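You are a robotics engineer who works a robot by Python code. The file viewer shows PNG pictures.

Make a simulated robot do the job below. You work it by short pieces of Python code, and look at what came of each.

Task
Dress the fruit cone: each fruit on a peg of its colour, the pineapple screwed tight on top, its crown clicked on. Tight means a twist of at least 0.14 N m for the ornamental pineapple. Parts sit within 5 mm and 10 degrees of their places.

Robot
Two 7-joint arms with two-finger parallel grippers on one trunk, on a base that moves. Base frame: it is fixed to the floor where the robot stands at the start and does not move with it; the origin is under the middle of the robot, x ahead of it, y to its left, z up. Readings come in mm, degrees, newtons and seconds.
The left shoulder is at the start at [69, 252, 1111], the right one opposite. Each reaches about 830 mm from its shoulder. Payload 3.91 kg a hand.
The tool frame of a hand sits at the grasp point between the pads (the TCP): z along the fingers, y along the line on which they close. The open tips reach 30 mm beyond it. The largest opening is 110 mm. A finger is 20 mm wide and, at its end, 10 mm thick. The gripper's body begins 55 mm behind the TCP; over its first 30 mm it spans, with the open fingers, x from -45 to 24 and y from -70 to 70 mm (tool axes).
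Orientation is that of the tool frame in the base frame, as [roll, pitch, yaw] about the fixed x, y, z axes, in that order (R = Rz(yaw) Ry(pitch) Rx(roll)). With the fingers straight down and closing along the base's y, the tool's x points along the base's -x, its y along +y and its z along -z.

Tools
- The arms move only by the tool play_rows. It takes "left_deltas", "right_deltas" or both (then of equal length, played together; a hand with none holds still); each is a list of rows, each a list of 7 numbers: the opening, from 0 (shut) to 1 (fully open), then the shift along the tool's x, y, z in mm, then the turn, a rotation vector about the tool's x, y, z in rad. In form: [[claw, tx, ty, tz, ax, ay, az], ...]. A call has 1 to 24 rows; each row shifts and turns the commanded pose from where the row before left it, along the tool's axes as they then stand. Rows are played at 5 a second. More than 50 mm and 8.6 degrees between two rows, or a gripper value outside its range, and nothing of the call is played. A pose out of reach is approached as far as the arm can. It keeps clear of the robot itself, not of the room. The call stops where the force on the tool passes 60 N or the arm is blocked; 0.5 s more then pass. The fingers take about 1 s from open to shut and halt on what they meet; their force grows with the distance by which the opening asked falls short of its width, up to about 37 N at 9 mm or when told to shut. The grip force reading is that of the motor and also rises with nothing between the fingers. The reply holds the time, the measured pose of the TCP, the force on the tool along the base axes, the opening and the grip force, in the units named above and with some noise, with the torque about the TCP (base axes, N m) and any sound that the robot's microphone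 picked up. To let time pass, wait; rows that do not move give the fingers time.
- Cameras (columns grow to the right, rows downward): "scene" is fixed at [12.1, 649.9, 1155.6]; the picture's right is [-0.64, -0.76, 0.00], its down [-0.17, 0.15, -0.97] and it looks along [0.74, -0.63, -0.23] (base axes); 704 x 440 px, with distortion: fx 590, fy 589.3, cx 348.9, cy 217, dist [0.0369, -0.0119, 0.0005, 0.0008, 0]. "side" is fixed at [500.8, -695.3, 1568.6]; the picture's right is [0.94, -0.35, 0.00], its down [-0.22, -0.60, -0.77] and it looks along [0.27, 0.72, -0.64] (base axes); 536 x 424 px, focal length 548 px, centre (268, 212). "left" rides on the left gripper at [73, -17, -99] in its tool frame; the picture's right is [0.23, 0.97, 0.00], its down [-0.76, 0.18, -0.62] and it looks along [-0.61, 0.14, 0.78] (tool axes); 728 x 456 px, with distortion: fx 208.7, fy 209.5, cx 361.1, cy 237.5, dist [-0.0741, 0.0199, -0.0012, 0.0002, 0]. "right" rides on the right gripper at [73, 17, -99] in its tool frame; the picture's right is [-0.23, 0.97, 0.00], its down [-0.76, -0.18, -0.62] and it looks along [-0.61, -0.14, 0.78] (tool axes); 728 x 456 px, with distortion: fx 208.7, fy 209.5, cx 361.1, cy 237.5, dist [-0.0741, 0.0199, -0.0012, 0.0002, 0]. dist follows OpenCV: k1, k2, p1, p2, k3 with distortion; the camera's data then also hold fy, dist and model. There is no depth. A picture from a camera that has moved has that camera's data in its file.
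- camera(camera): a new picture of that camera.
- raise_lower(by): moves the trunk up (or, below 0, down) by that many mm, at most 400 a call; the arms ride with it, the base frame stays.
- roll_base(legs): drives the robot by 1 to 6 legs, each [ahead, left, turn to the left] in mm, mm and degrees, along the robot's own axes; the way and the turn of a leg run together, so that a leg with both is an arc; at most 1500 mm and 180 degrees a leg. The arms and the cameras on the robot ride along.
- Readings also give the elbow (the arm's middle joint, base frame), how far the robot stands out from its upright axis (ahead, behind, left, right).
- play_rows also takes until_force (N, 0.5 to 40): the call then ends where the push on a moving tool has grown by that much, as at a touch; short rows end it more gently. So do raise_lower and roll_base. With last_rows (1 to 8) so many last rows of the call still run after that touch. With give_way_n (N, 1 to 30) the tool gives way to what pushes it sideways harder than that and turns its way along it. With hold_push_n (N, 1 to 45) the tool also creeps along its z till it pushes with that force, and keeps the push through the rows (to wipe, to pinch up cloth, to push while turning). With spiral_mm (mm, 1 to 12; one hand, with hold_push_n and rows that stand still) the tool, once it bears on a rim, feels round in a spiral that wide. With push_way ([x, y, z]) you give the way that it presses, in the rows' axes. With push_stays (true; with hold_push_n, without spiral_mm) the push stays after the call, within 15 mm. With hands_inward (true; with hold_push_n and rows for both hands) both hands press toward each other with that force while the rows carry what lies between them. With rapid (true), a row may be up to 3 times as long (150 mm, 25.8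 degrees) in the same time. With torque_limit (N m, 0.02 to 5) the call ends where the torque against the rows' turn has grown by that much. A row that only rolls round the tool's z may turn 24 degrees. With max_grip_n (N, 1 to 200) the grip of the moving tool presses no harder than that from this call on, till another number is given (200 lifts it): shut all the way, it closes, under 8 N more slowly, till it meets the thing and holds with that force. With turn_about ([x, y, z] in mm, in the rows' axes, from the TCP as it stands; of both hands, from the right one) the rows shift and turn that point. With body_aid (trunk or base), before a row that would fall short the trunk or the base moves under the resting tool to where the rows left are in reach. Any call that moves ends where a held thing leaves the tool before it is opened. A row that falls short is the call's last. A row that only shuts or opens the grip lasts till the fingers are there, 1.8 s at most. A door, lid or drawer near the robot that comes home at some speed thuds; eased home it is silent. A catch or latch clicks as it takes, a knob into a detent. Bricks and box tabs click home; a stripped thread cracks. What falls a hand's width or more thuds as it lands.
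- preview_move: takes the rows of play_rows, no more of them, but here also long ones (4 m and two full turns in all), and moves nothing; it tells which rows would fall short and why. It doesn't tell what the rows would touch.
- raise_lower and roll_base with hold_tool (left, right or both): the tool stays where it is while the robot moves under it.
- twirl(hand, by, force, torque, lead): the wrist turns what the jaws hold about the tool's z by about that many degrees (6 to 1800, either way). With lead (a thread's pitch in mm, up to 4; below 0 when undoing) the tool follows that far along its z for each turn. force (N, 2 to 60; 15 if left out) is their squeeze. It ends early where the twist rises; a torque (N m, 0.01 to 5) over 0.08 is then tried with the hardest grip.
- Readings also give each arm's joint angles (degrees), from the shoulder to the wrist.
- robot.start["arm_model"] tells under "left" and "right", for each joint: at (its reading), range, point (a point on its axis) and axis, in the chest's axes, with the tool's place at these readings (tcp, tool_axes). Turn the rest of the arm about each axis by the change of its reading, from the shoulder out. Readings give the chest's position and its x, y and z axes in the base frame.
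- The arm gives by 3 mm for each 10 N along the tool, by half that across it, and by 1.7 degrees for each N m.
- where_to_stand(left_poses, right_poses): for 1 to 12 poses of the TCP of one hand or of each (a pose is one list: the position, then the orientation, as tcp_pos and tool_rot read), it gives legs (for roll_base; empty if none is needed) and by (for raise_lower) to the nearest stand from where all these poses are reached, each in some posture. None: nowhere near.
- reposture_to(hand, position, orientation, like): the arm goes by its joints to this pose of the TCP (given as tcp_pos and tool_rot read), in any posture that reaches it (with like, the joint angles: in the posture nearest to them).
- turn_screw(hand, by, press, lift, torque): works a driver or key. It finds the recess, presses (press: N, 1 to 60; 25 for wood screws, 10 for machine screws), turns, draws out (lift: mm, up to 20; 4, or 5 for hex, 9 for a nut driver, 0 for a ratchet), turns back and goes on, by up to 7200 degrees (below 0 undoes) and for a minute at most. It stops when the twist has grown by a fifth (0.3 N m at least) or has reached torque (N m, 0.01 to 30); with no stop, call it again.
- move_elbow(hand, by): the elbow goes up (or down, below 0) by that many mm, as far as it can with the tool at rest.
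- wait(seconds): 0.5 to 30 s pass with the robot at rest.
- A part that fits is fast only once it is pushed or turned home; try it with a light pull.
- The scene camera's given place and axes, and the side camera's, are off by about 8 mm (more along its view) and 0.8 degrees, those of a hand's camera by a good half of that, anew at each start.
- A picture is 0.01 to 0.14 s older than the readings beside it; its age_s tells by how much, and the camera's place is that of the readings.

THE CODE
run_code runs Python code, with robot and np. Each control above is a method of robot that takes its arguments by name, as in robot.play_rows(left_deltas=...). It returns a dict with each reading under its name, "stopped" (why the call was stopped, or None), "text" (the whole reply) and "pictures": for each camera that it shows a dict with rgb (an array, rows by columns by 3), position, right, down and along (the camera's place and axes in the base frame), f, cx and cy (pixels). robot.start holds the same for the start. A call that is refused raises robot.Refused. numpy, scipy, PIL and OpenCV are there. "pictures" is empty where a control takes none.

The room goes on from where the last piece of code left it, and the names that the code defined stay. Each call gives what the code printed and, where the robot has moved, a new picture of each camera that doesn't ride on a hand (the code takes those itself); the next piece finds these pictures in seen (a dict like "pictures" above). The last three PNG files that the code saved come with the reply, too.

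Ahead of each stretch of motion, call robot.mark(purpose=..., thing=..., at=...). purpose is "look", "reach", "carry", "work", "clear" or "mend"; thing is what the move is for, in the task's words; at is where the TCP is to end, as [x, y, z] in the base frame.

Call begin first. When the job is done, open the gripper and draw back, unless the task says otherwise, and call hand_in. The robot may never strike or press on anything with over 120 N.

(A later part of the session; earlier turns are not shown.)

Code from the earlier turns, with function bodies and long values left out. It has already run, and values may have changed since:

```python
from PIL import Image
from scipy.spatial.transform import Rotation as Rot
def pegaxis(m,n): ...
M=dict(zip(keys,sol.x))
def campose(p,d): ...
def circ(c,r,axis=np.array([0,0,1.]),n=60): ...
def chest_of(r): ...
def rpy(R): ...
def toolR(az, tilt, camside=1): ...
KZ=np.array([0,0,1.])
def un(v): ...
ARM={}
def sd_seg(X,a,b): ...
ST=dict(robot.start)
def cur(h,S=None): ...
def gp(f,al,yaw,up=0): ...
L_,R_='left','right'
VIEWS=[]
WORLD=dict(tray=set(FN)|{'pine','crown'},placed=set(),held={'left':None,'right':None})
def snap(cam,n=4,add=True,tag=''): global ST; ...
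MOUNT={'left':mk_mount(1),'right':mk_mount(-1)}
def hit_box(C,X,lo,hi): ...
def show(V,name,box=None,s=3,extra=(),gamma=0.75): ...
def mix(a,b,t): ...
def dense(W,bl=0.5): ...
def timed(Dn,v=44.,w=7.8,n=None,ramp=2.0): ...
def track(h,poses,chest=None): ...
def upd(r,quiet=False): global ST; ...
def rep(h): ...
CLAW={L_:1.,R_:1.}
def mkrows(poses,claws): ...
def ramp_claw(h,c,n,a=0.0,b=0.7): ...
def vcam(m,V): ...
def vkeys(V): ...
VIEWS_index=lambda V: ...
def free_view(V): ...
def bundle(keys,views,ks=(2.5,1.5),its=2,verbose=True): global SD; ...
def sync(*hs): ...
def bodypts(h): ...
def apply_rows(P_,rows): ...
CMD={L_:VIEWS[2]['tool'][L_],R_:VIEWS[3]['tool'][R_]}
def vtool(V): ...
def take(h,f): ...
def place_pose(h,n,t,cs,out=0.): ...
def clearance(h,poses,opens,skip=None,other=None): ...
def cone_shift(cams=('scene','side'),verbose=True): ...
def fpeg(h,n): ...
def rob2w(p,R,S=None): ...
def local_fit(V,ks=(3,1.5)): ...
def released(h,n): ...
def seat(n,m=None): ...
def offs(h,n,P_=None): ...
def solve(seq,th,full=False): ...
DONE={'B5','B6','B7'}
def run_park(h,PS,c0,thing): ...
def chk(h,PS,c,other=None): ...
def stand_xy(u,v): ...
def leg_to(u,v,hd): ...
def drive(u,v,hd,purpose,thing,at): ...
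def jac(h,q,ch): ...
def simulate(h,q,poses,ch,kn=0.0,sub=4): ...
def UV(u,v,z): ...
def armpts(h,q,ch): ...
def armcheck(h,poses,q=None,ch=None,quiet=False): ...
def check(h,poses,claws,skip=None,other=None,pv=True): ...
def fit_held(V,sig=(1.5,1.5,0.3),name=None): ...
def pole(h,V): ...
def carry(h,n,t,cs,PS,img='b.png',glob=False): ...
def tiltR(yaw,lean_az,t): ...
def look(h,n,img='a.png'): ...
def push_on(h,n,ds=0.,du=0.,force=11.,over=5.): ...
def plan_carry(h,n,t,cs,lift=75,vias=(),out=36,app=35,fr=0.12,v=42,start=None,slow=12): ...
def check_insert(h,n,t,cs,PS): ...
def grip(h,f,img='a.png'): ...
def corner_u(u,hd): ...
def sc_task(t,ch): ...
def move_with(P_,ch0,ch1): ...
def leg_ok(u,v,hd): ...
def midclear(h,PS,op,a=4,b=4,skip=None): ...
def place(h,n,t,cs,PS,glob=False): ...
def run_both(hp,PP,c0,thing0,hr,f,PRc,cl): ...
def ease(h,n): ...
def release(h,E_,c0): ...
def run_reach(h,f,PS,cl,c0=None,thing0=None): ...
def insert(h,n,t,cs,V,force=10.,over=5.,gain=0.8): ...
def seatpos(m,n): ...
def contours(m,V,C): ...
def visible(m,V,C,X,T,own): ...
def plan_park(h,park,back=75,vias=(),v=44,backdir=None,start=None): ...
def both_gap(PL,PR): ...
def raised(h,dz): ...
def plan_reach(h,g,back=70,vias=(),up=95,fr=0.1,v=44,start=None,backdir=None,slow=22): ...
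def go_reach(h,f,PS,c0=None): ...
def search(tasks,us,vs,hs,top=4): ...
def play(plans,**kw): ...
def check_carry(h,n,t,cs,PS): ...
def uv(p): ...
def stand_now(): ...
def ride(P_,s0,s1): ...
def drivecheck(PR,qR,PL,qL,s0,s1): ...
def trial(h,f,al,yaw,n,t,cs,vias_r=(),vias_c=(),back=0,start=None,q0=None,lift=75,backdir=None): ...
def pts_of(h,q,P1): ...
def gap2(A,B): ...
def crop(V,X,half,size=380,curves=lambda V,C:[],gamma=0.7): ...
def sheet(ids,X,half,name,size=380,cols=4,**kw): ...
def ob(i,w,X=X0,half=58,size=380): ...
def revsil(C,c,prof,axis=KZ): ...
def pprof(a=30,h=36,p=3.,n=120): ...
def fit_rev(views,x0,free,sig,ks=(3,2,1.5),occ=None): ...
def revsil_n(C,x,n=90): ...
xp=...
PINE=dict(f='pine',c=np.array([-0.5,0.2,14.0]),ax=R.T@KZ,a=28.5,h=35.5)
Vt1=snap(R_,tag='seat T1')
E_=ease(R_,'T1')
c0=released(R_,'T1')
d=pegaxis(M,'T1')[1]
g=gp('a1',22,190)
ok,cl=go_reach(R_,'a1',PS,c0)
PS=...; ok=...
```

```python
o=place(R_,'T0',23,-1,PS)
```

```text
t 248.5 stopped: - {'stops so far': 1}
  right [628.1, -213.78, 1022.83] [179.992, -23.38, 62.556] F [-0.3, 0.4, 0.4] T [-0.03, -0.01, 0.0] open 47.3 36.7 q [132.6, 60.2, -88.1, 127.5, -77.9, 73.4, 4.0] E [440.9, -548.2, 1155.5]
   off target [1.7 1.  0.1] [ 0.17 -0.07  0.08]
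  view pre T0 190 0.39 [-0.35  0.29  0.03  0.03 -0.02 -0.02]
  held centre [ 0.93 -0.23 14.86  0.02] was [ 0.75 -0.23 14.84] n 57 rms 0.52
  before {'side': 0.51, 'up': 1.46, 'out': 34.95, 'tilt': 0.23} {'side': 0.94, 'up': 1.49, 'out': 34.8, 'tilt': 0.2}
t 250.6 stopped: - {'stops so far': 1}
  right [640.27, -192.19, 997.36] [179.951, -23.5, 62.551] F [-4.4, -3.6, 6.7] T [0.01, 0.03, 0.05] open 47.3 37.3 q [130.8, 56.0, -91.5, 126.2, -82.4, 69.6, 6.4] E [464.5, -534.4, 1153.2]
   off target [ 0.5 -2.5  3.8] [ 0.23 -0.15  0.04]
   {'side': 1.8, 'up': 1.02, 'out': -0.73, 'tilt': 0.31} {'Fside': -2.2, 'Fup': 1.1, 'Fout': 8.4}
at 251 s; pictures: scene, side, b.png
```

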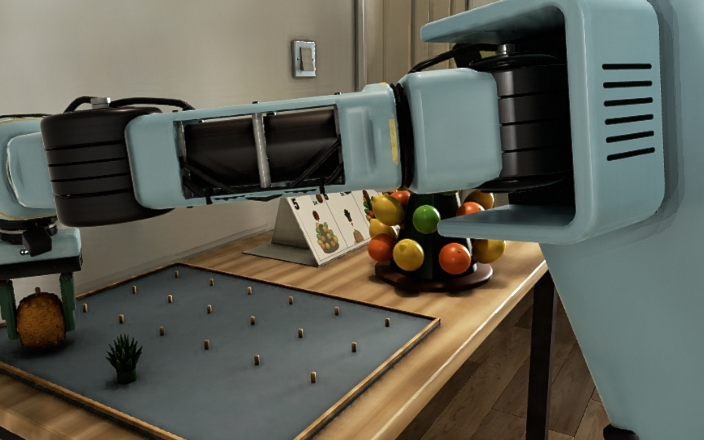

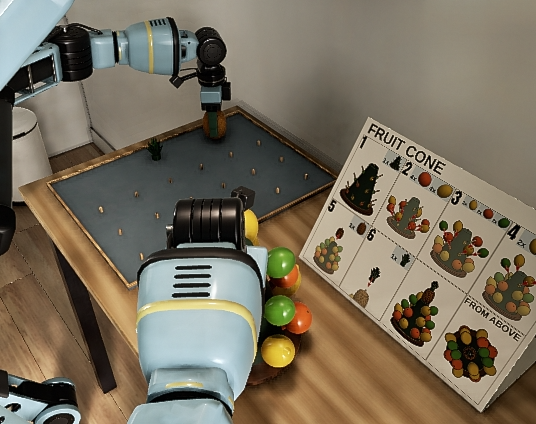

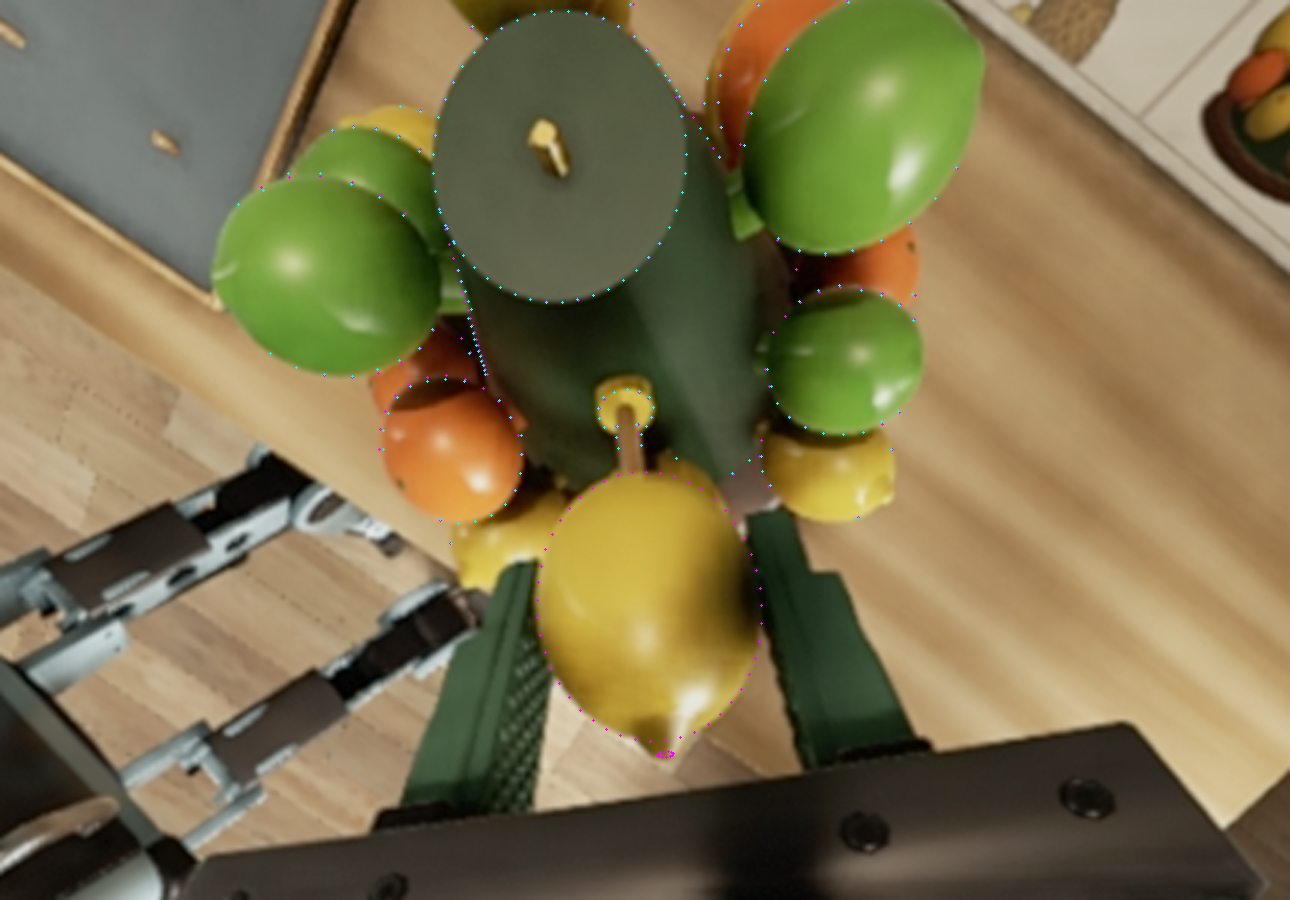

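```python
Vt0=snap(R_,tag='seat T0'); local_fit(Vt0); print(offs(R_,'T0',vtool(Vt0)))
E_=ease(R_,'T0'); c0=released(R_,'T0'); DONE.add('T0'); d=pegaxis(M,'T0')[1]
SV=[V for V in VIEWS if V['tag'] in('pre T1','seat T1','pre T0','seat T0','pre T3','pre M0','pre M1','pre M2')]
print([V['tag'] for V in SV], M['cx'],M['cy'],M['zs'],{k:round(float(M[k]),2) for k in M if not k.startswith('v') and k[0] in 'zr' and not k.startswith('right')})
S0=np.array([M['cx'],M['cy'],1009.])
sheet(SV,S0,16,'a.png',curves=lambda V,C:[circ([M['cx'],M['cy'],1015],2.5,KZ,12),circ([M['cx'],M['cy'],1004],2.7,KZ,12)])
ch=chest_of(ST); CT=np.array([M['cx'],M['cy'],1008.])
LS=[]
for yaw in range(0,360,30):
    for z in (1050,1110):
        P1=(np.array([M['cx'],M['cy'],z]),toolR(yaw,0,1)); LS.append(pts_of(L_,[135,-5,-87,73,105,-96,0],P1))
LS=(np.vstack([a[0] for a in LS]),np.concatenate([a[1] for a in LS])); SC=np.array([500.8,-695.3,1568.6])
Rm,tm=MOUNT[R_]; cands=[]
for az in (-130,-110,-90,-70):
  for rr in (160,200,240):
    for z in (970,1010,1050):
      for t in (30,45,60):
        for dy in (-90,-60,-30,0,30,60,90):
            p=np.array([M['cx']+rr*np.cos(np.radians(az)),M['cy']+rr*np.sin(np.radians(az)),z]); R=tiltR(az+180+dy,az,t); C=p+R@tm
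            vis=True
            for zz in (1004,1080):
                x=(np.array([[M['cx'],M['cy'],zz]])-p)@R; y=Rm@(x[0]-tm)
                if y[2]<1 or abs(y[0]/y[2])>1.45 or y[1]/y[2]<-1.08 or hit_box(tm,x,(-46,-72,-90),(27,72,-52))[0] or hit_box(tm,x,(-13,24,-56),(13,52,33))[0] or hit_box(tm,x,(-13,-52,-56),(13,-24,33))[0]: vis=False
            if vis: cands.append((az,rr,z,t,dy,p,R,C))
print(len(cands)); out=[]
for az,rr,z,t,dy,p,R,C in cands:
    PS=plan_park(R_,(p,R),back=55,start=E_,backdir=d); Q=simulate(R_,ST['right_joint angles'],PS,ch); rg=ARM[R_]['rg']; mg=np.minimum(Q-rg[:,0],rg[:,1]-Q).min()
    A=pts_of(R_,Q[-1],(p,R)); gp_=gap2(A,LS); blk=min((sd_seg(A[0],SC,CT+KZ*k)-A[1]).min() for k in(0,100))
    el=np.degrees(np.arctan2(C[2]-CT[2],np.hypot(*(C-CT)[:2])))
    out.append((round(mg),round(gp_),round(blk),round(el),round(np.linalg.norm(C-CT)),len(PS)-1,az,rr,z,t,dy))
out=[o for o in out if o[0]>=10 and o[1]>55]
for o in sorted(out,key=lambda o:o[3]+o[5]*1.5-min(o[2],20)*0.3)[:20]: print(o)
```

```text
view seat T0 158 0.46 [-0.72  1.03  0.67 -0.07 -0.   -0.05]
{'side': 0.75, 'up': -0.0, 'out': -0.12, 'tilt': 0.26}
['pre M1', 'pre M2', 'pre M0', 'pre T3', 'pre T1', 'seat T1', 'pre T0', 'seat T0'] 671.7685477616857 -127.27211712252017 1015.4709287370703 {'zs': 1015.47, 'rB': 78.85, 'zB': 841.01, 'rM': 62.19, 'zM': 901.94, 'rT': 45.42, 'zT': 962.96, 'zY': 835.91, 'zG': 831.41, 'zO': 829.07, 'rp': 2.94, 'rc': 7.59, 'zt': 1004.64, 'rt': 25.9, 'zb': 815.83, 'rb': 77.71}
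304
(17, 90, 109, -1, 265, 12, -70, 160, 970, 60, -90)
(17, 126, 141, -1, 303, 12, -70, 200, 970, 60, -90)
(15, 163, 161, -1, 342, 12, -70, 240, 970, 60, -90)
(17, 90, 87, -1, 265, 13, -90, 160, 970, 60, -90)
(17, 127, 116, -1, 303, 13, -90, 200, 970, 60, -90)
(17, 164, 144, -1, 342, 13, -90, 240, 970, 60, -90)
(17, 149, 133, 3, 331, 11, -70, 240, 970, 45, -90)
(17, 163, 145, 5, 325, 10, -90, 240, 970, 60, -60)
(14, 163, 164, 5, 325, 10, -70, 240, 970, 60, -60)
(17, 116, 118, 4, 292, 11, -70, 200, 970, 45, -90)
(17, 127, 116, 6, 286, 10, -90, 200, 970, 60, -60)
(17, 150, 125, 3, 331, 12, -90, 240, 970, 45, -90)
(17, 125, 138, 6, 286, 10, -70, 200, 970, 60, -60)
(17, 90, 83, -1, 265, 15, -110, 160, 970, 60, -90)
(17, 126, 110, -1, 303, 15, -110, 200, 970, 60, -90)
(17, 163, 138, -1, 342, 15, -110, 240, 970, 60, -90)
(17, 88, 88, 5, 254, 11, -70, 160, 970, 45, -90)
(17, 91, 87, 7, 248, 10, -90, 160, 970, 60, -60)
(17, 118, 97, 4, 292, 12, -90, 200, 970, 45, -90)
(17, 89, 106, 7, 248, 10, -70, 160, 970, 60, -60)
at 251 s; pictures: a.png
```

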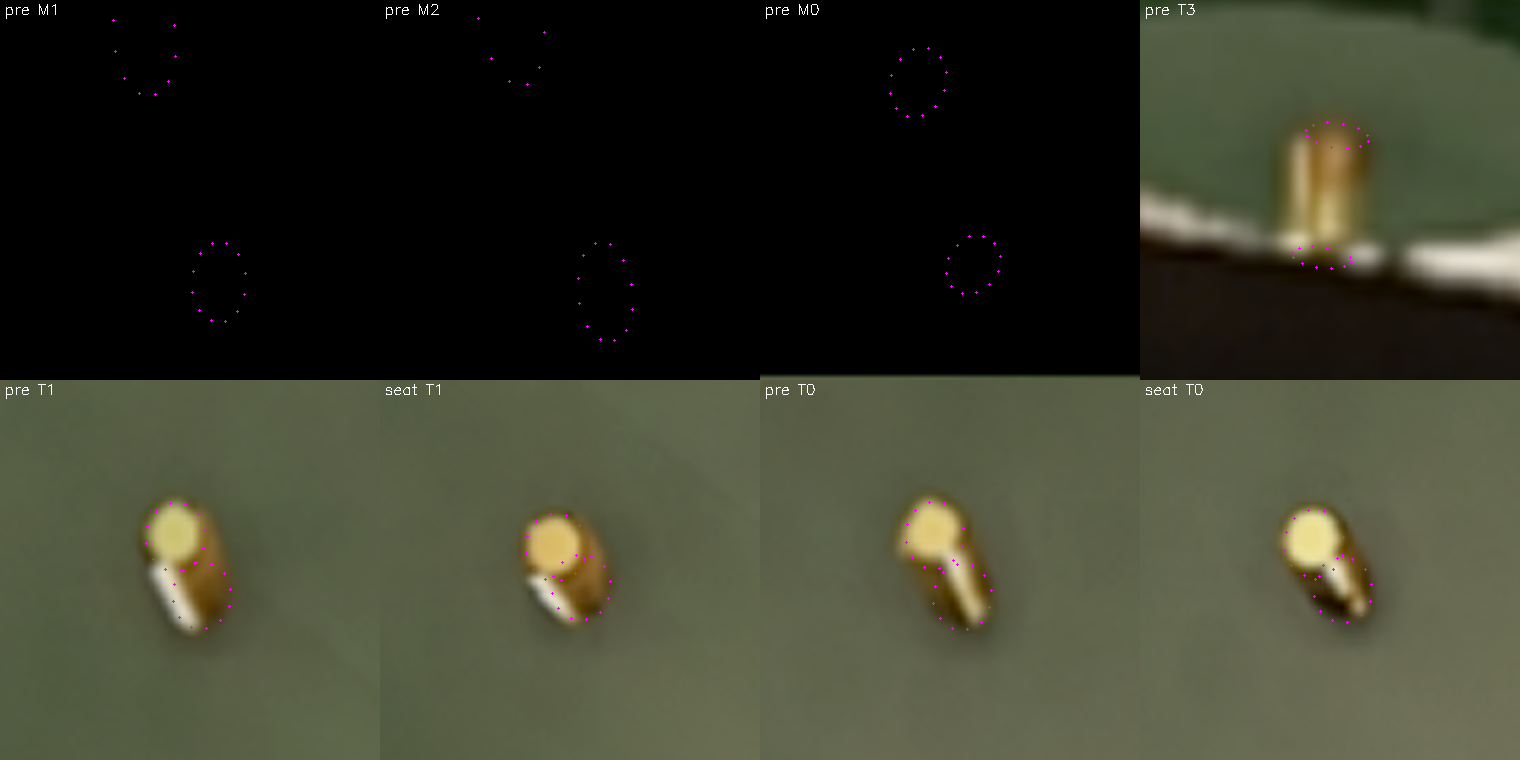

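```python
az,rr,z,t,dy=-72,172,985,56,-55
p=np.array([M['cx']+rr*np.cos(np.radians(az)),M['cy']+rr*np.sin(np.radians(az)),z]); R=tiltR(az+180+dy,az,t); C=p+R@tm
print(p,rpy(R),C,np.degrees(np.arctan2(*(C-CT)[[1,0]])),np.linalg.norm(C-CT))
for zz in (850,1004,1080,1130):
    x=(np.array([[M['cx'],M['cy'],zz]])-p)@R; y=Rm@(x[0]-tm); print(zz,y[:2]/y[2],hit_box(tm,x,(-46,-72,-90),(27,72,-52)))
PS=plan_park(R_,(p,R),back=75,start=E_,backdir=d,vias=[(np.array([665,-285,1035.]),mix(E_,(p,R),0.55)[1])]); ok=chk(R_,PS,c0); midclear(R_,PS,c0*110,3,1)
Q=simulate(R_,ST['right_joint angles'],PS,ch); A=pts_of(R_,Q[-1],(p,R)); print(gap2(A,LS),min((sd_seg(A[0],SC,CT+KZ*k)-A[1]).min() for k in(0,100)))
print(np.round([P1[0] for P1 in PS]))
```

```text
[ 724.92 -290.85  985.  ] [-129.47  -28.39   39.38] [ 811.66 -332.75 1063.67] -55.752811779177016 254.73944519198884
850 [ 0.05 -0.45] [False]
1004 [-0.52 -0.59] [False]
1080 [-1.06 -0.72] [False]
1130 [-1.65 -0.86] [False]
right 10 rows; finger: T0=4@0.5 cone=23@0 M0=27@0 | body: T0=36@0 cone=58@0 T3=80@0 | other (0, 590)
  arm: cone=101@0/19 T0=113@0/19 M0=162@0/19 other=500 | least margin j4 17@2 | max step 9 | end q [116  54 -88  78 -36  86 -34] E [ 477. -527. 1097.]
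  preview: every row is in reach
  mid: [(21.8, 'T0', 3), (28.1, 'T0', 4), (32.4, 'T0', 5)]
94.62125889960572 104.44142983433325
[[ 638. -192.  997.]
 [ 636. -197. 1002.]
 [ 629. -211. 1018.]
 [ 622. -238. 1041.]
 [ 635. -258. 1043.]
 [ 651. -271. 1038.]
 [ 669. -281. 1029.]
 [ 690. -287. 1014.]
 [ 709. -289.  998.]
 [ 721. -290.  988.]
 [ 725. -291.  985.]]
at 251 s; pictures: scene, side
```

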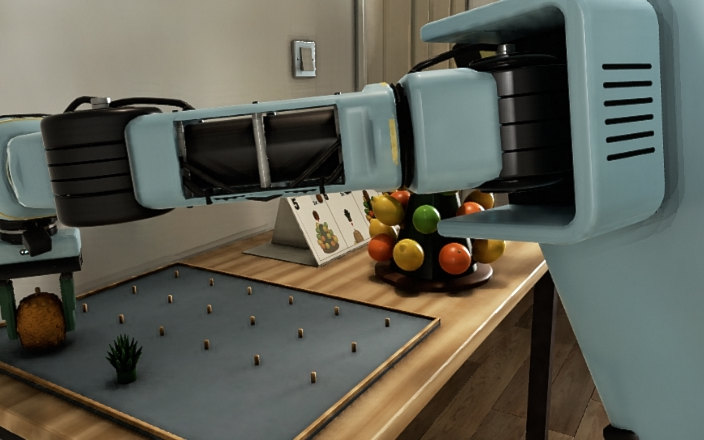

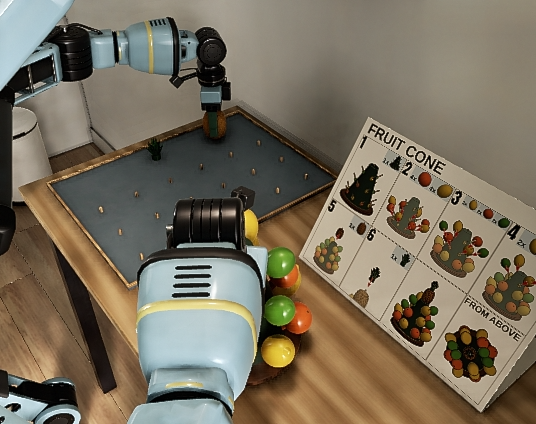

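```python
p[2]=1005; R=tiltR(az+180+dy,az,58)
PS=plan_park(R_,(p,R),back=75,start=E_,backdir=d,vias=[(np.array([665,-287,1040.]),mix(E_,(p,R),0.55)[1])]); ok=chk(R_,PS,c0); m=midclear(R_,PS,c0*110,3,1)
if ok and m>15:
    robot.mark(purpose='clear',thing='lemon',at=[float(v) for v in p]); release(R_,E_,c0)
    r=play({R_:([CMD[R_]]+PS[1:],c0)})
    V=snap(R_,tag='park end'); local_fit(V); show(V,'a.png',None,2)
WORLD['held'][L_]=PINE; WORLD['tray'].discard('pine')
def top_pose(H,yaw,zb,c=None):
    """tool pose that puts the held thing upright on the cone's axis with its centre at height zb"""
    R=toolR(yaw,0,1); a=R@H['ax']; k=np.cross(a,KZ); R=Rot.from_rotvec(un(k+1e-12)*np.arctan2(np.linalg.norm(k),a@KZ)).as_matrix()@R
    c=np.array([M['cx'],M['cy']]) if c is None else c
    return np.r_[c,zb]-R@H['c'],R
ZS=1004.6+35.3   # the pineapple's centre when it is home
P_=CMD[L_]; T=top_pose(PINE,245,ZS+20)
PC=timed(dense([P_,(P_[0]+KZ*90,P_[1]),(UV(760,-40,1095),toolR(212,0,1)),(T[0]+KZ*40,toolR(243,0,1)),(T[0]+KZ*12,T[1])],[(0.6,0.5),0.5,(0.3,0.9)]),v=42)+[(T[0]+KZ*6,T[1]),T]
ok=check(L_,PC,0); midclear(L_,PC,57,3,4); both_gap(PC,[cur(R_)]); print(np.round([P1[0] for P1 in PC[-8:]]))
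```

```text
right 10 rows; finger: T0=4@0.5 cone=23@0 M0=27@0 | body: T0=36@0 cone=58@0 T3=80@0 | other (0, 590)
  arm: cone=101@0/19 T0=113@0/19 M0=162@0/19 other=500 | least margin j4 17@2 | max step 9 | end q [117  54 -87  77 -34  88 -33] E [ 477. -527. 1102.]
  preview: every row is in reach
  mid: [(23.5, 'T0', 3), (30.5, 'T0', 4), (36.3, 'T0', 5)]
t 251.3 stopped: - {'stops so far': 1}
t 253.7 stopped: - {'stops so far': 1}
  right [724.49, -290.47, 1004.61] [-127.102, -29.127, 38.356] F [-0.2, 0.0, -0.1] T [0.01, -0.01, 0.0] open 58.2 0.0 q [115.7, 54.1, -85.8, 77.0, -34.2, 88.2, -32.5] E [478.7, -524.6, 1101.0]
   off target [-0.4  0.4 -0.4] [0.17 0.11 0.11]
  view park end 230 0.41 [ 0.07  0.38 -0.13 -0.07 -0.03  0.07]
left 22 rows; finger: table=21@0 cone=28@22 T1=44@22 | body: crown=94@0 table=106@0 cone=113@22 | held: table=2@0 cone=9@22 T2=44@22 | other (22, 111)
  arm: crown=136@0/14 cone=162@22/14 T2=172@22/15 other=194 | least margin j6 9@11 | max step 13 | end q [136  -5 -85  72 105 -98 146] E [ 593.  166. 1212.]
  preview: every row is in reach
  mid: [(35.6, 'cone', 18), (42.9, 'cone', 17), (47.8, 'T2', 16)]
gap between arms [500, 500, 500, 501, 502, 502, 501, 499, 490, 456, 422, 388, 351, 316, 283, 250, 216, 179, 142, 117, 113, 111, 109]
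[[ 703.   19. 1105.]
 [ 694.  -22. 1108.]
 [ 685.  -63. 1109.]
 [ 677. -103. 1106.]
 [ 672. -126. 1095.]
 [ 672. -128. 1086.]
 [ 672. -128. 1080.]
 [ 672. -128. 1074.]]
at 254 s; pictures: scene, side, a.png
```

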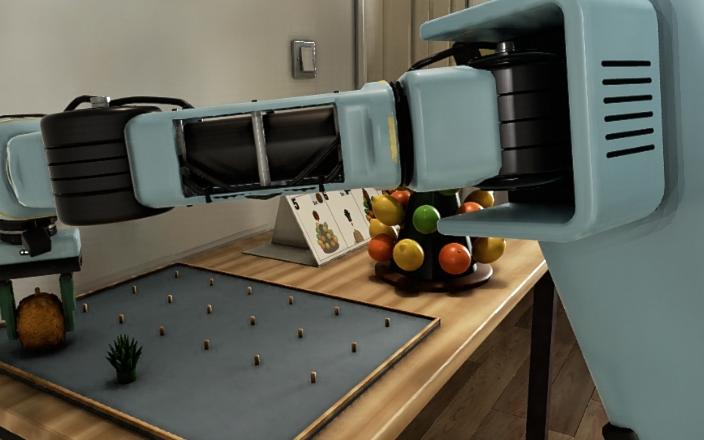

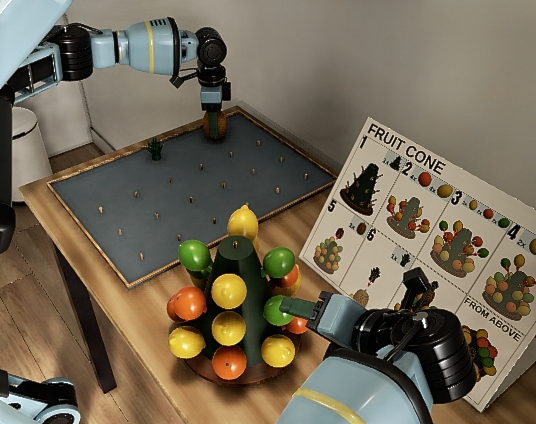

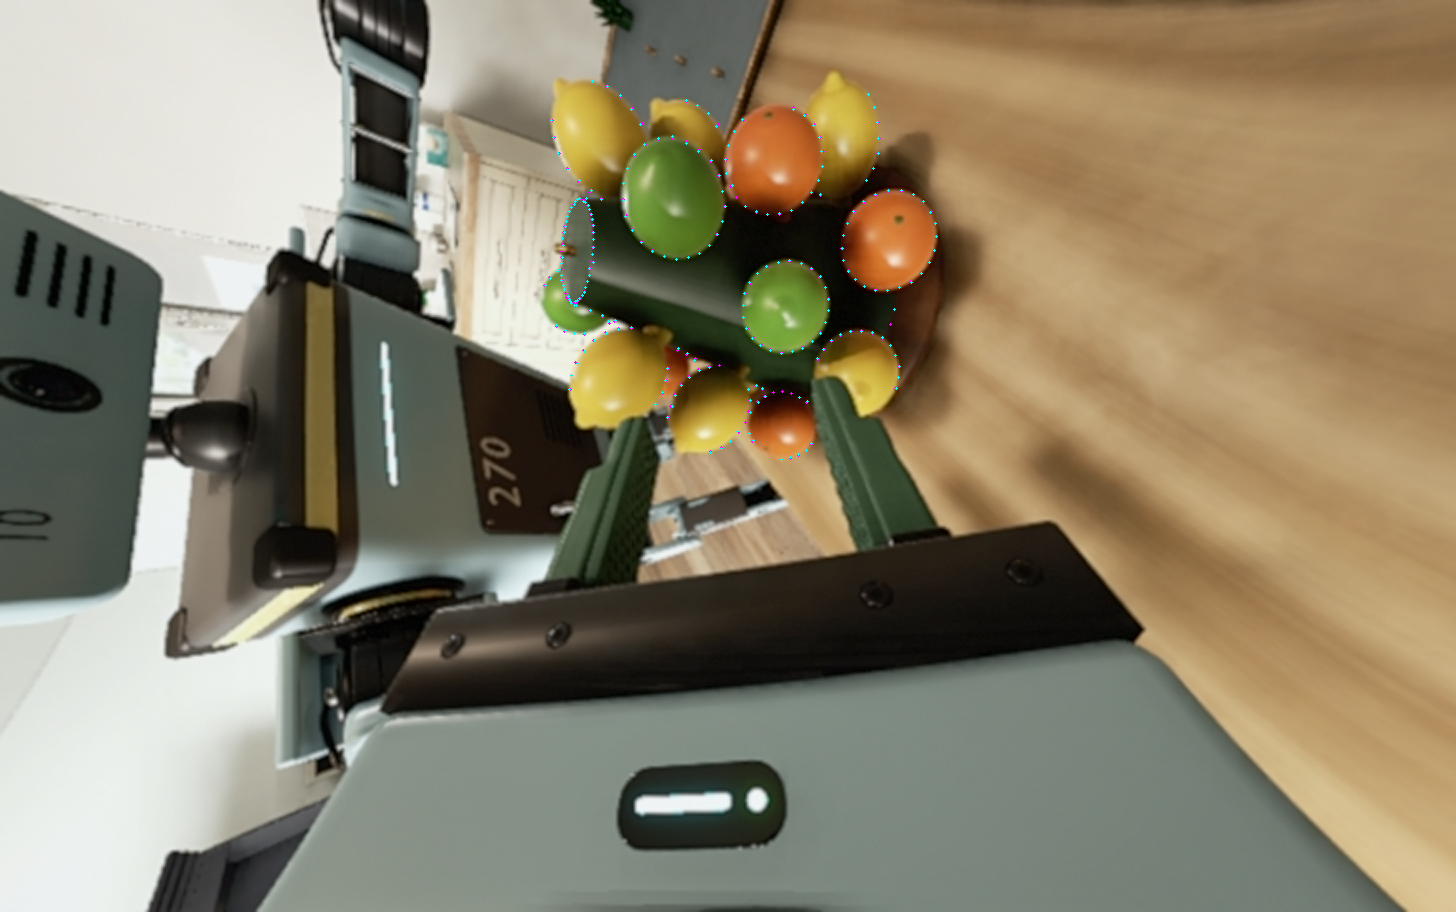

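```python
def pview(V,name,x=None,half=60,size=760):
    X=np.array([M['cx'],M['cy'],1035.])
    cv=lambda V,C:[circ([M['cx'],M['cy'],1015],2.5,KZ,10),circ([M['cx'],M['cy'],1004.6],25.9,KZ,40)]+([revsil_n(C,x),circ(x[:3]+45*un(np.r_[x[6:8],1]),2.4,KZ,8)] if x is not None else [])
    im=crop(V,X,half,size,cv)[0]
    if name: Image.fromarray(im).save(name)
    return im
def pine_world(P1):
    p,R=P1; a=R@PINE['ax']; return np.r_[p+R@PINE['c'],xp[3:6],a[0]/a[2],a[1]/a[2]]
if ok:
    robot.mark(purpose='carry',thing='pineapple',at=[float(v) for v in top_pose(PINE,245,ZS+10)[0]])
    r=play({L_:(PC+[PC[-1]],0)})
    VL=snap(L_,tag='pre stud'); local_fit(VL); VR=snap(R_,tag='pre stud R'); local_fit(VR); VS=snap('side',tag='pre stud S',add=False)
    x0=pine_world(vtool(VL)); print('by the hand',x0.round(3),'read',pine_world(cur(L_)).round(3))
    x1,nn,md=fit_rev([VL],x0,[0,1,2],np.array([2,2,.5])); p,R=vtool(VL); print('left view',x1[:3],nn,md,'in tool',R.T@(x1[:3]-p))
    C,_=campose(VL['p'],vcam(M,VL)); show(VL,'a.png',(220,60,520,300),4,extra=[revsil_n(C,x1),circ(x1[:3]+45*KZ,2.5,KZ,10),circ(x1[:3]+35.5*KZ,2.5,KZ,10)])
    Image.fromarray(np.hstack([pview(VR,None,x0),pview(VS,None,x0)])).save('b.png')
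```

```text
t 258.4 stopped: - {'stops so far': 1}
  left [669.95, -129.5, 1075.71] [-179.542, -0.008, -114.993] F [-0.3, -0.5, -1.0] T [0.01, 0.01, -0.03] open 54.4 36.7 q [139.7, -5.0, -88.8, 71.8, 109.5, -95.5, 144.8] E [587.5, 167.8, 1225.9]
   off target [-1.7 -1.7  1.8] [-0.18 -0.21  0.01]
  view pre stud 130 0.41 [-0.02  0.42  0.01 -0.12 -0.01  0.05]
  view pre stud R 216 0.47 [ 0.13  0.41 -0.11 -0.05 -0.05  0.09]
by the hand [ 670.22 -128.45 1062.12   28.45   34.4     3.16   -0.      0.  ] read [ 670.08 -129.01 1061.71   28.45   34.4     3.16   -0.      0.  ]
left view [ 670.26 -128.67 1062.14] [49] 0.6177163282342786 in tool [-0.32  0.07 13.98]
at 258 s; pictures: scene, side, a.png, b.png
```

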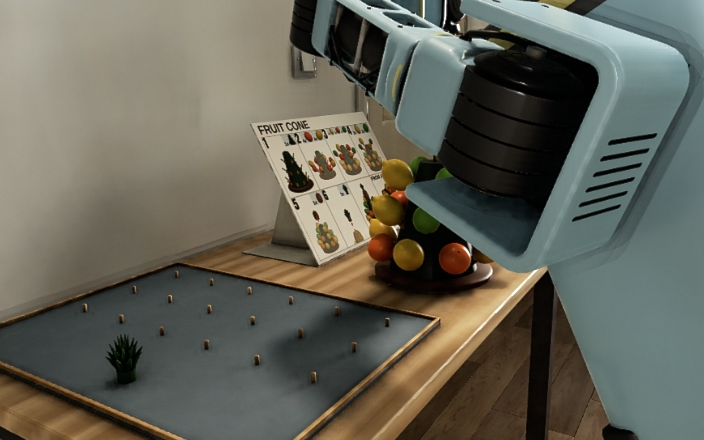

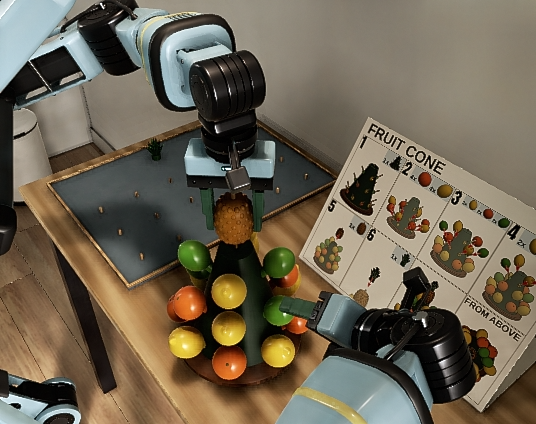

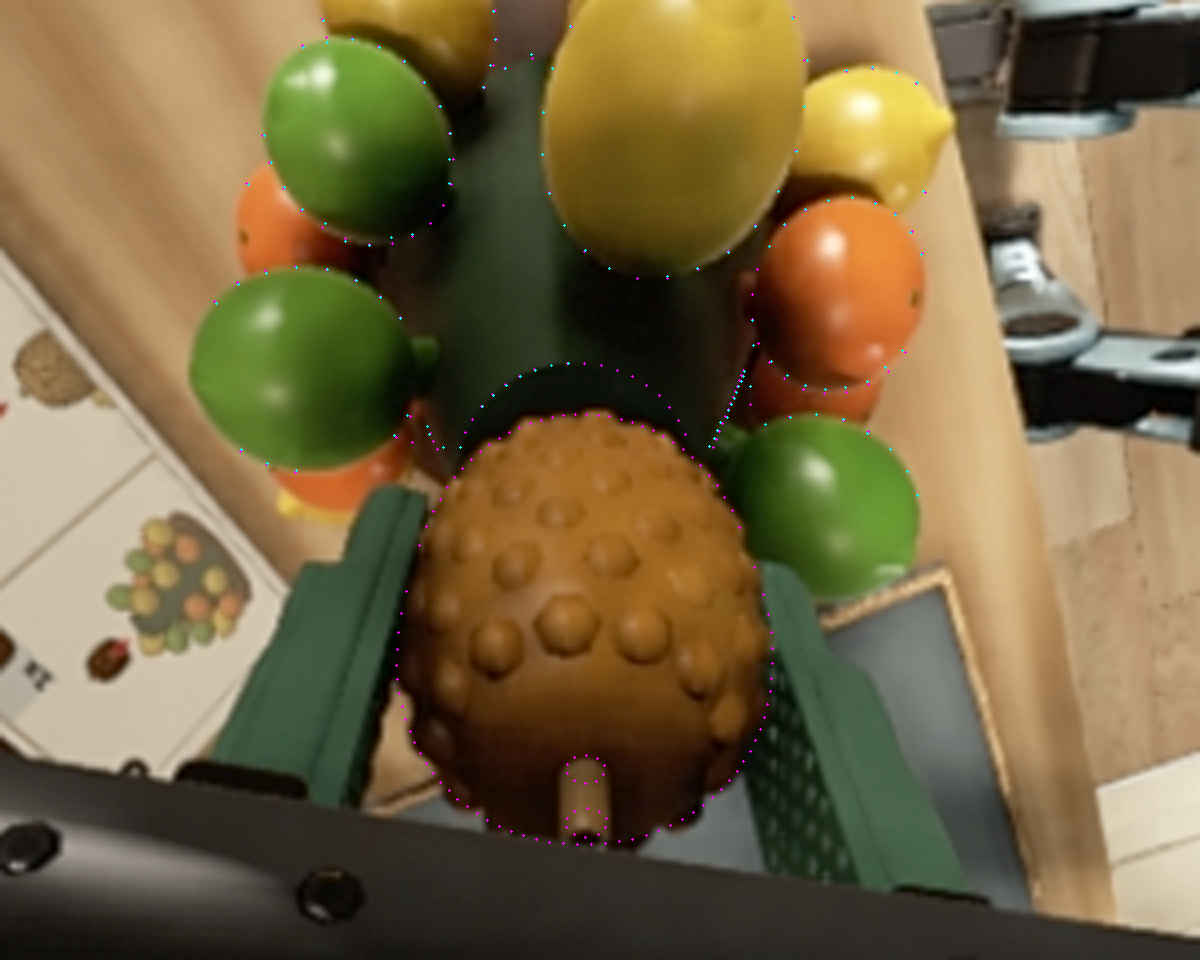

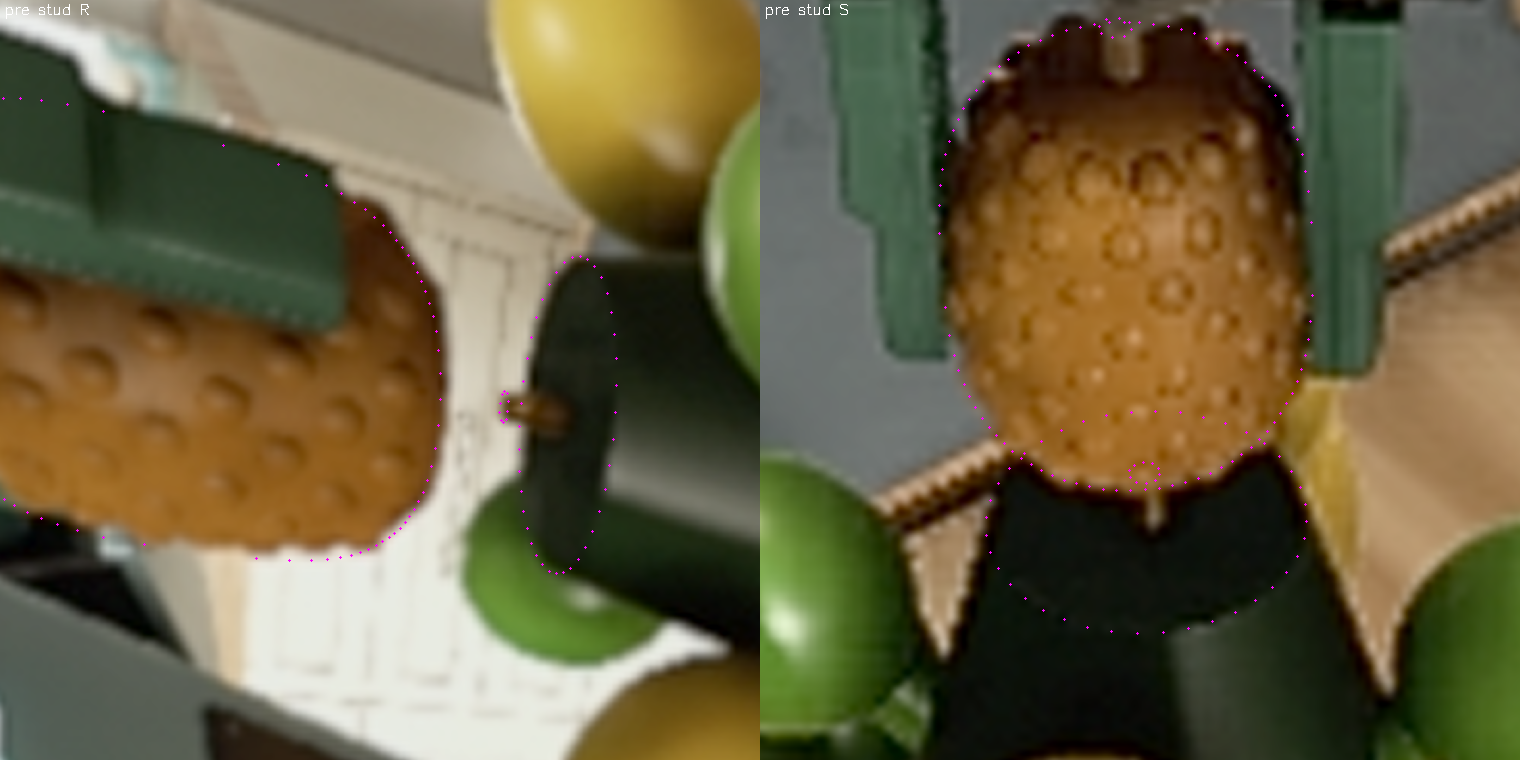

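```python
PINE['c']=np.array([-0.35,0.1,14.0])
act=vtool(VL); xw=pine_world(act)[:3]; lat=np.r_[np.array([M['cx'],M['cy']])-xw[:2],0]
Rv=toolR(245,0,1); dR=Rot.from_matrix(Rv@mix(act,cur(L_),0.5)[1].T).as_rotvec()*0.7; Rn=Rot.from_rotvec(dR).as_matrix()@CMD[L_][1]
print(lat,np.degrees(dR),CMD[L_][0]-cur(L_)[0])
robot.mark(purpose='carry',thing='pineapple',at=[M['cx'],M['cy'],1062.])
ps=[CMD[L_]]+[(CMD[L_][0]+lat*0.9-KZ*x,Rn) for x in (3,6,9,12,15,18,21,24)]
r=play({L_:(ps,0)},until_force=4,contact=True)
def pstate(tag,img=True):
    global VL,VR,VS
    VL=snap(L_,tag=tag); local_fit(VL); VR=snap(R_,tag=tag+' R',add=False); VR['id']=VRid; VS=snap('side',tag=tag+' S',add=False)
    x0=pine_world(vtool(VL)); print('pine by the hand',x0[:3].round(2),np.degrees(x0[6:]).round(2),'read',pine_world(cur(L_))[:3].round(2),'above home',round(x0[2]-ZS,2))
    x1,nn,md=fit_rev([VL],x0,[0,1,2],np.array([2,2,.5])); p,R=vtool(VL); print('left view',x1[:3],nn,round(md,2),'in tool',R.T@(x1[:3]-p))
    if img:
        C,_=campose(VL['p'],vcam(M,VL)); show(VL,'a.png',(220,60,520,300),4,extra=[revsil_n(C,x0),circ(x0[:3]+45*KZ,2.5,KZ,10),circ(x0[:3]+35.5*KZ,2.5,KZ,10)])
        Image.fromarray(np.hstack([pview(VR,None,x0),pview(VS,None,x0)])).save('b.png')
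    return x0
VRid=VR['id']; x0=pstate('on stud')
```

```text
[1.53 1.36 0.  ] [0.1  0.29 0.01] [ 0.61  0.59 -0.63]
t 260.2 stopped: stopped in row 7 (left hand): the force on the tool changed by as much as w {'stops so far': 1}
  left [671.43, -127.07, 1063.74] [-179.826, -0.364, -115.062] F [0.8, 0.3, 0.2] T [-0.04, -0.02, 0.0] open 54.4 36.7 q [138.3, -4.4, -89.2, 73.0, 108.6, -94.6, 145.0] E [590.9, 170.5, 1217.7]
   off target [-0.5  0.6 12.7] [-0.44 -0.05 -0.07]
  view on stud 125 0.47 [ 0.09 -0.14  0.25 -0.09 -0.01  0.05]
pine by the hand [ 671.45 -126.58 1049.57] [0.2  0.29] read [ 671.49 -126.81 1049.74] above home 9.67
left view [ 671.57 -126.74 1049.86] [48] 0.51 in tool [-0.25 -0.08 13.71]
at 260 s; pictures: scene, side, a.png, b.png
```

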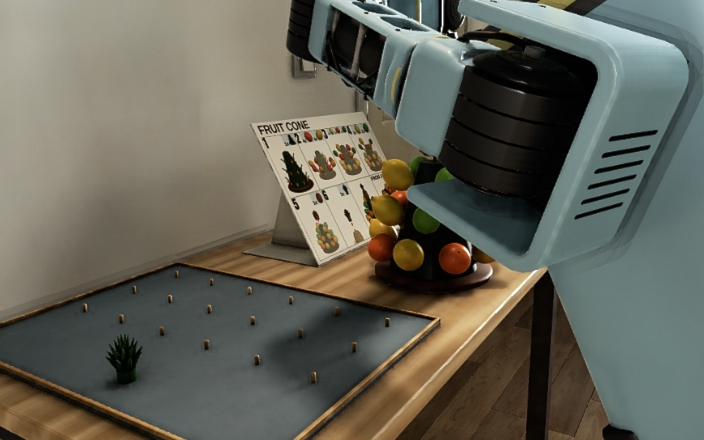

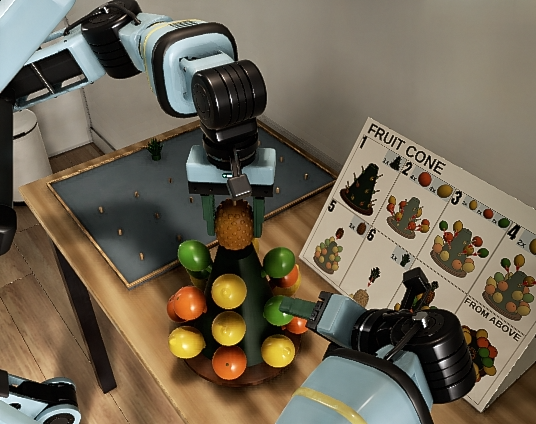

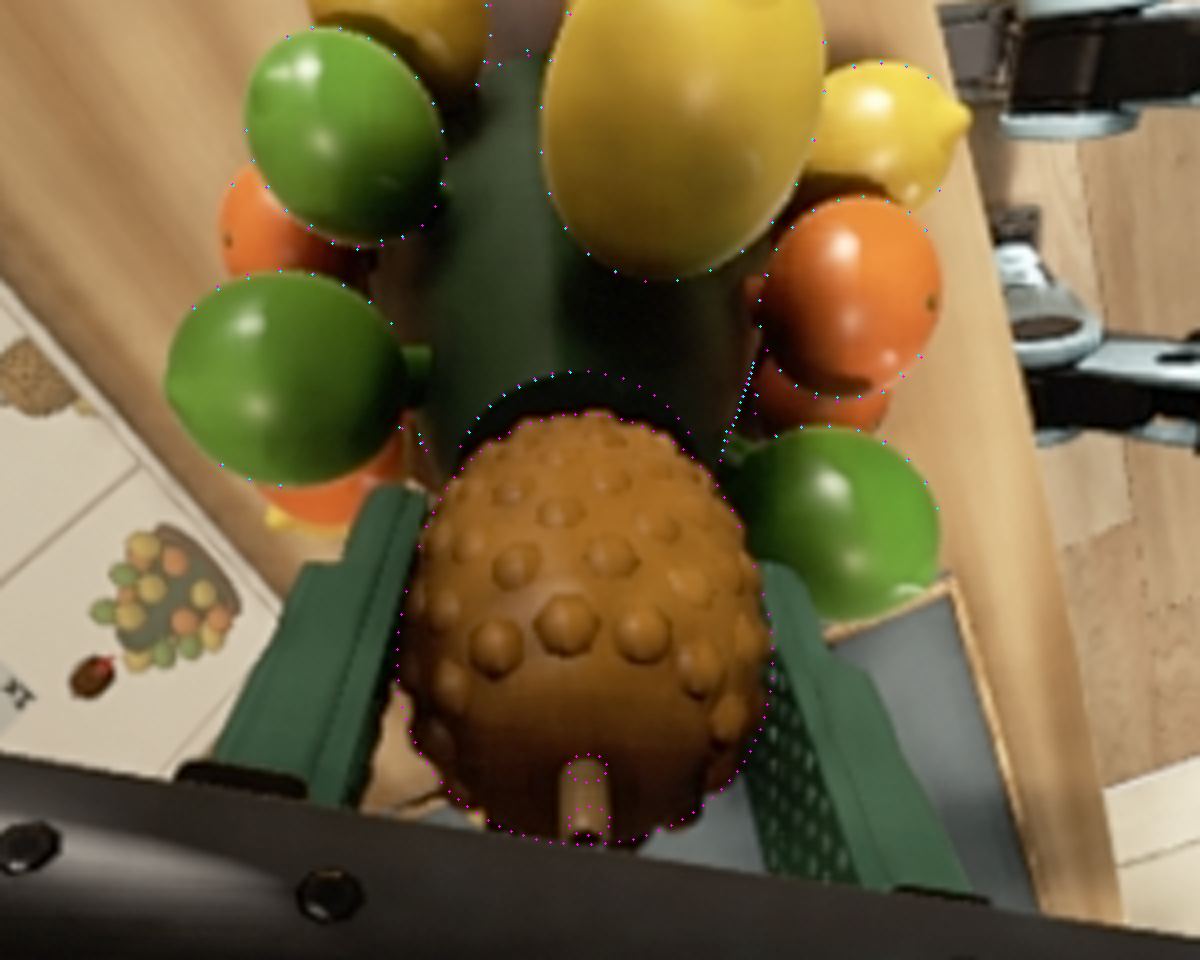

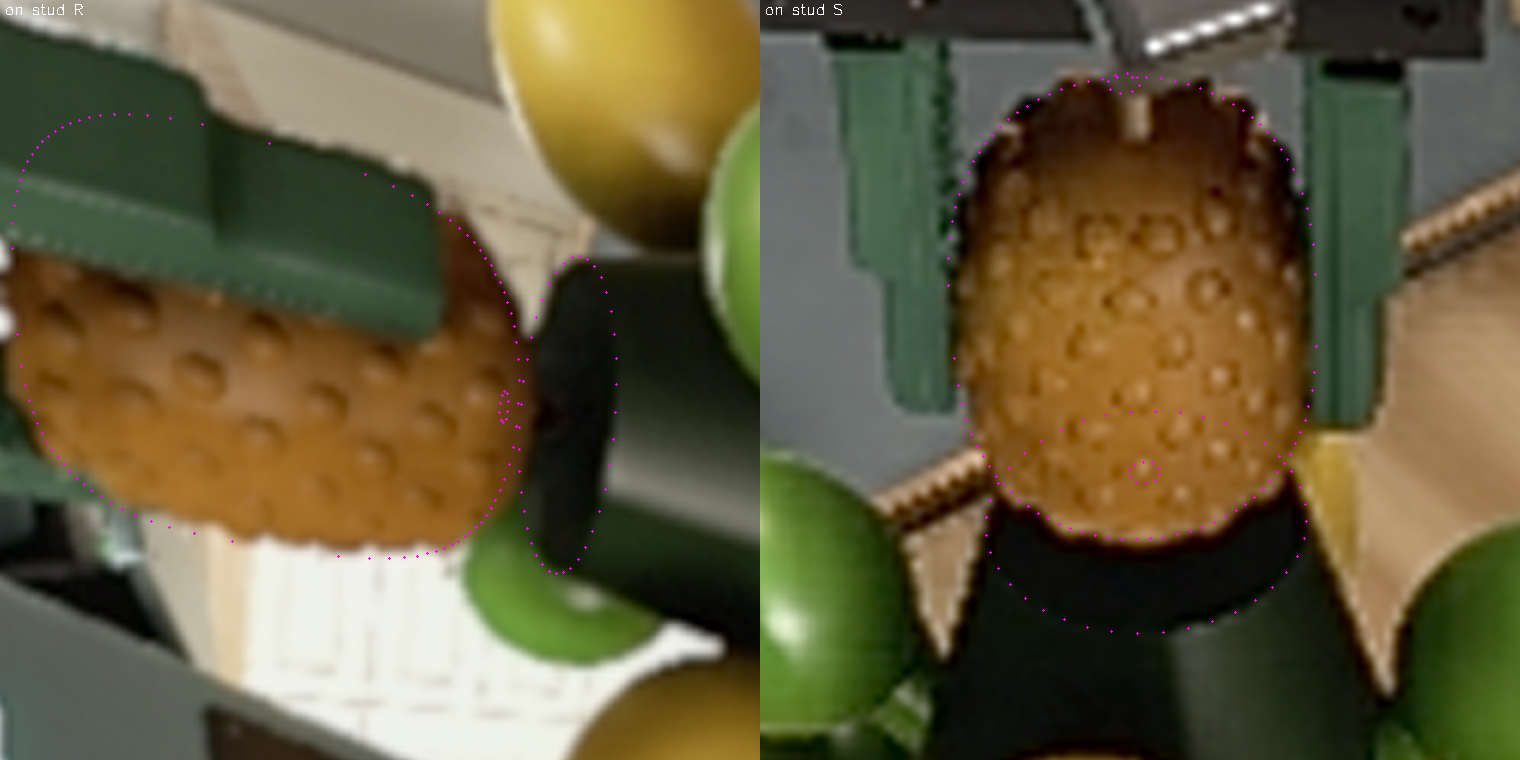

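```python
rows=[[0,0,0,0,0,0,0]]+[[0,0,0,0,0,0,float(np.radians(a))] for a in [8,16]+[22]*11+[16,8]]
t_=robot.preview_move(left_deltas=rows)['text']; print(t_,sum(np.degrees(r_[6]) for r_ in rows))
def raw(h,rows,**kw):
    r=robot.play_rows(**{h+'_deltas':rows},**kw); upd({k:v for k,v in r.items() if 'joints allow' not in k},True); sync(h); CMD[h]=cur(h); CLAW[h]=rows[-1][0]
    print('t',r['time'],'stopped:',r['stopped'],{k:v for k,v in r.items() if k not in robot.start}); rep(h); return r
if t_.startswith('every'):
    robot.mark(purpose='work',thing='pineapple',at=[M['cx'],M['cy'],1054.])
    r=raw(L_,rows,hold_push_n=4,torque_limit=0.15)
    x0=pstate('turn 1')
```

```text
every row is in reach 290.0
t 264.5 stopped: None {"left joints allow a turn about the tool's z of": [30.0, -310.0], 'stops so far': 1}
  left [670.71, -128.42, 1055.96] [-179.907, -0.361, -45.282] F [4.1, -6.5, 1.8] T [0.16, -0.18, 0.01] open 54.4 36.7 q [124.4, -6.6, -71.7, 73.6, 89.9, -108.4, -142.5] E [603.5, 158.5, 1148.7]
  view turn 1 139 0.51 [-0.93 -0.61 -0.8   0.12 -0.14 -0.07]
pine by the hand [ 672.18 -127.87 1042.05] [-0.41  0.31] read [ 670.47 -128.29 1041.96] above home 2.15
left view [ 672.22 -127.66 1042.08] [51] 0.74 in tool [-0.47 -0.07 13.98]
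at 265 s; pictures: scene, side, a.png, b.png
```

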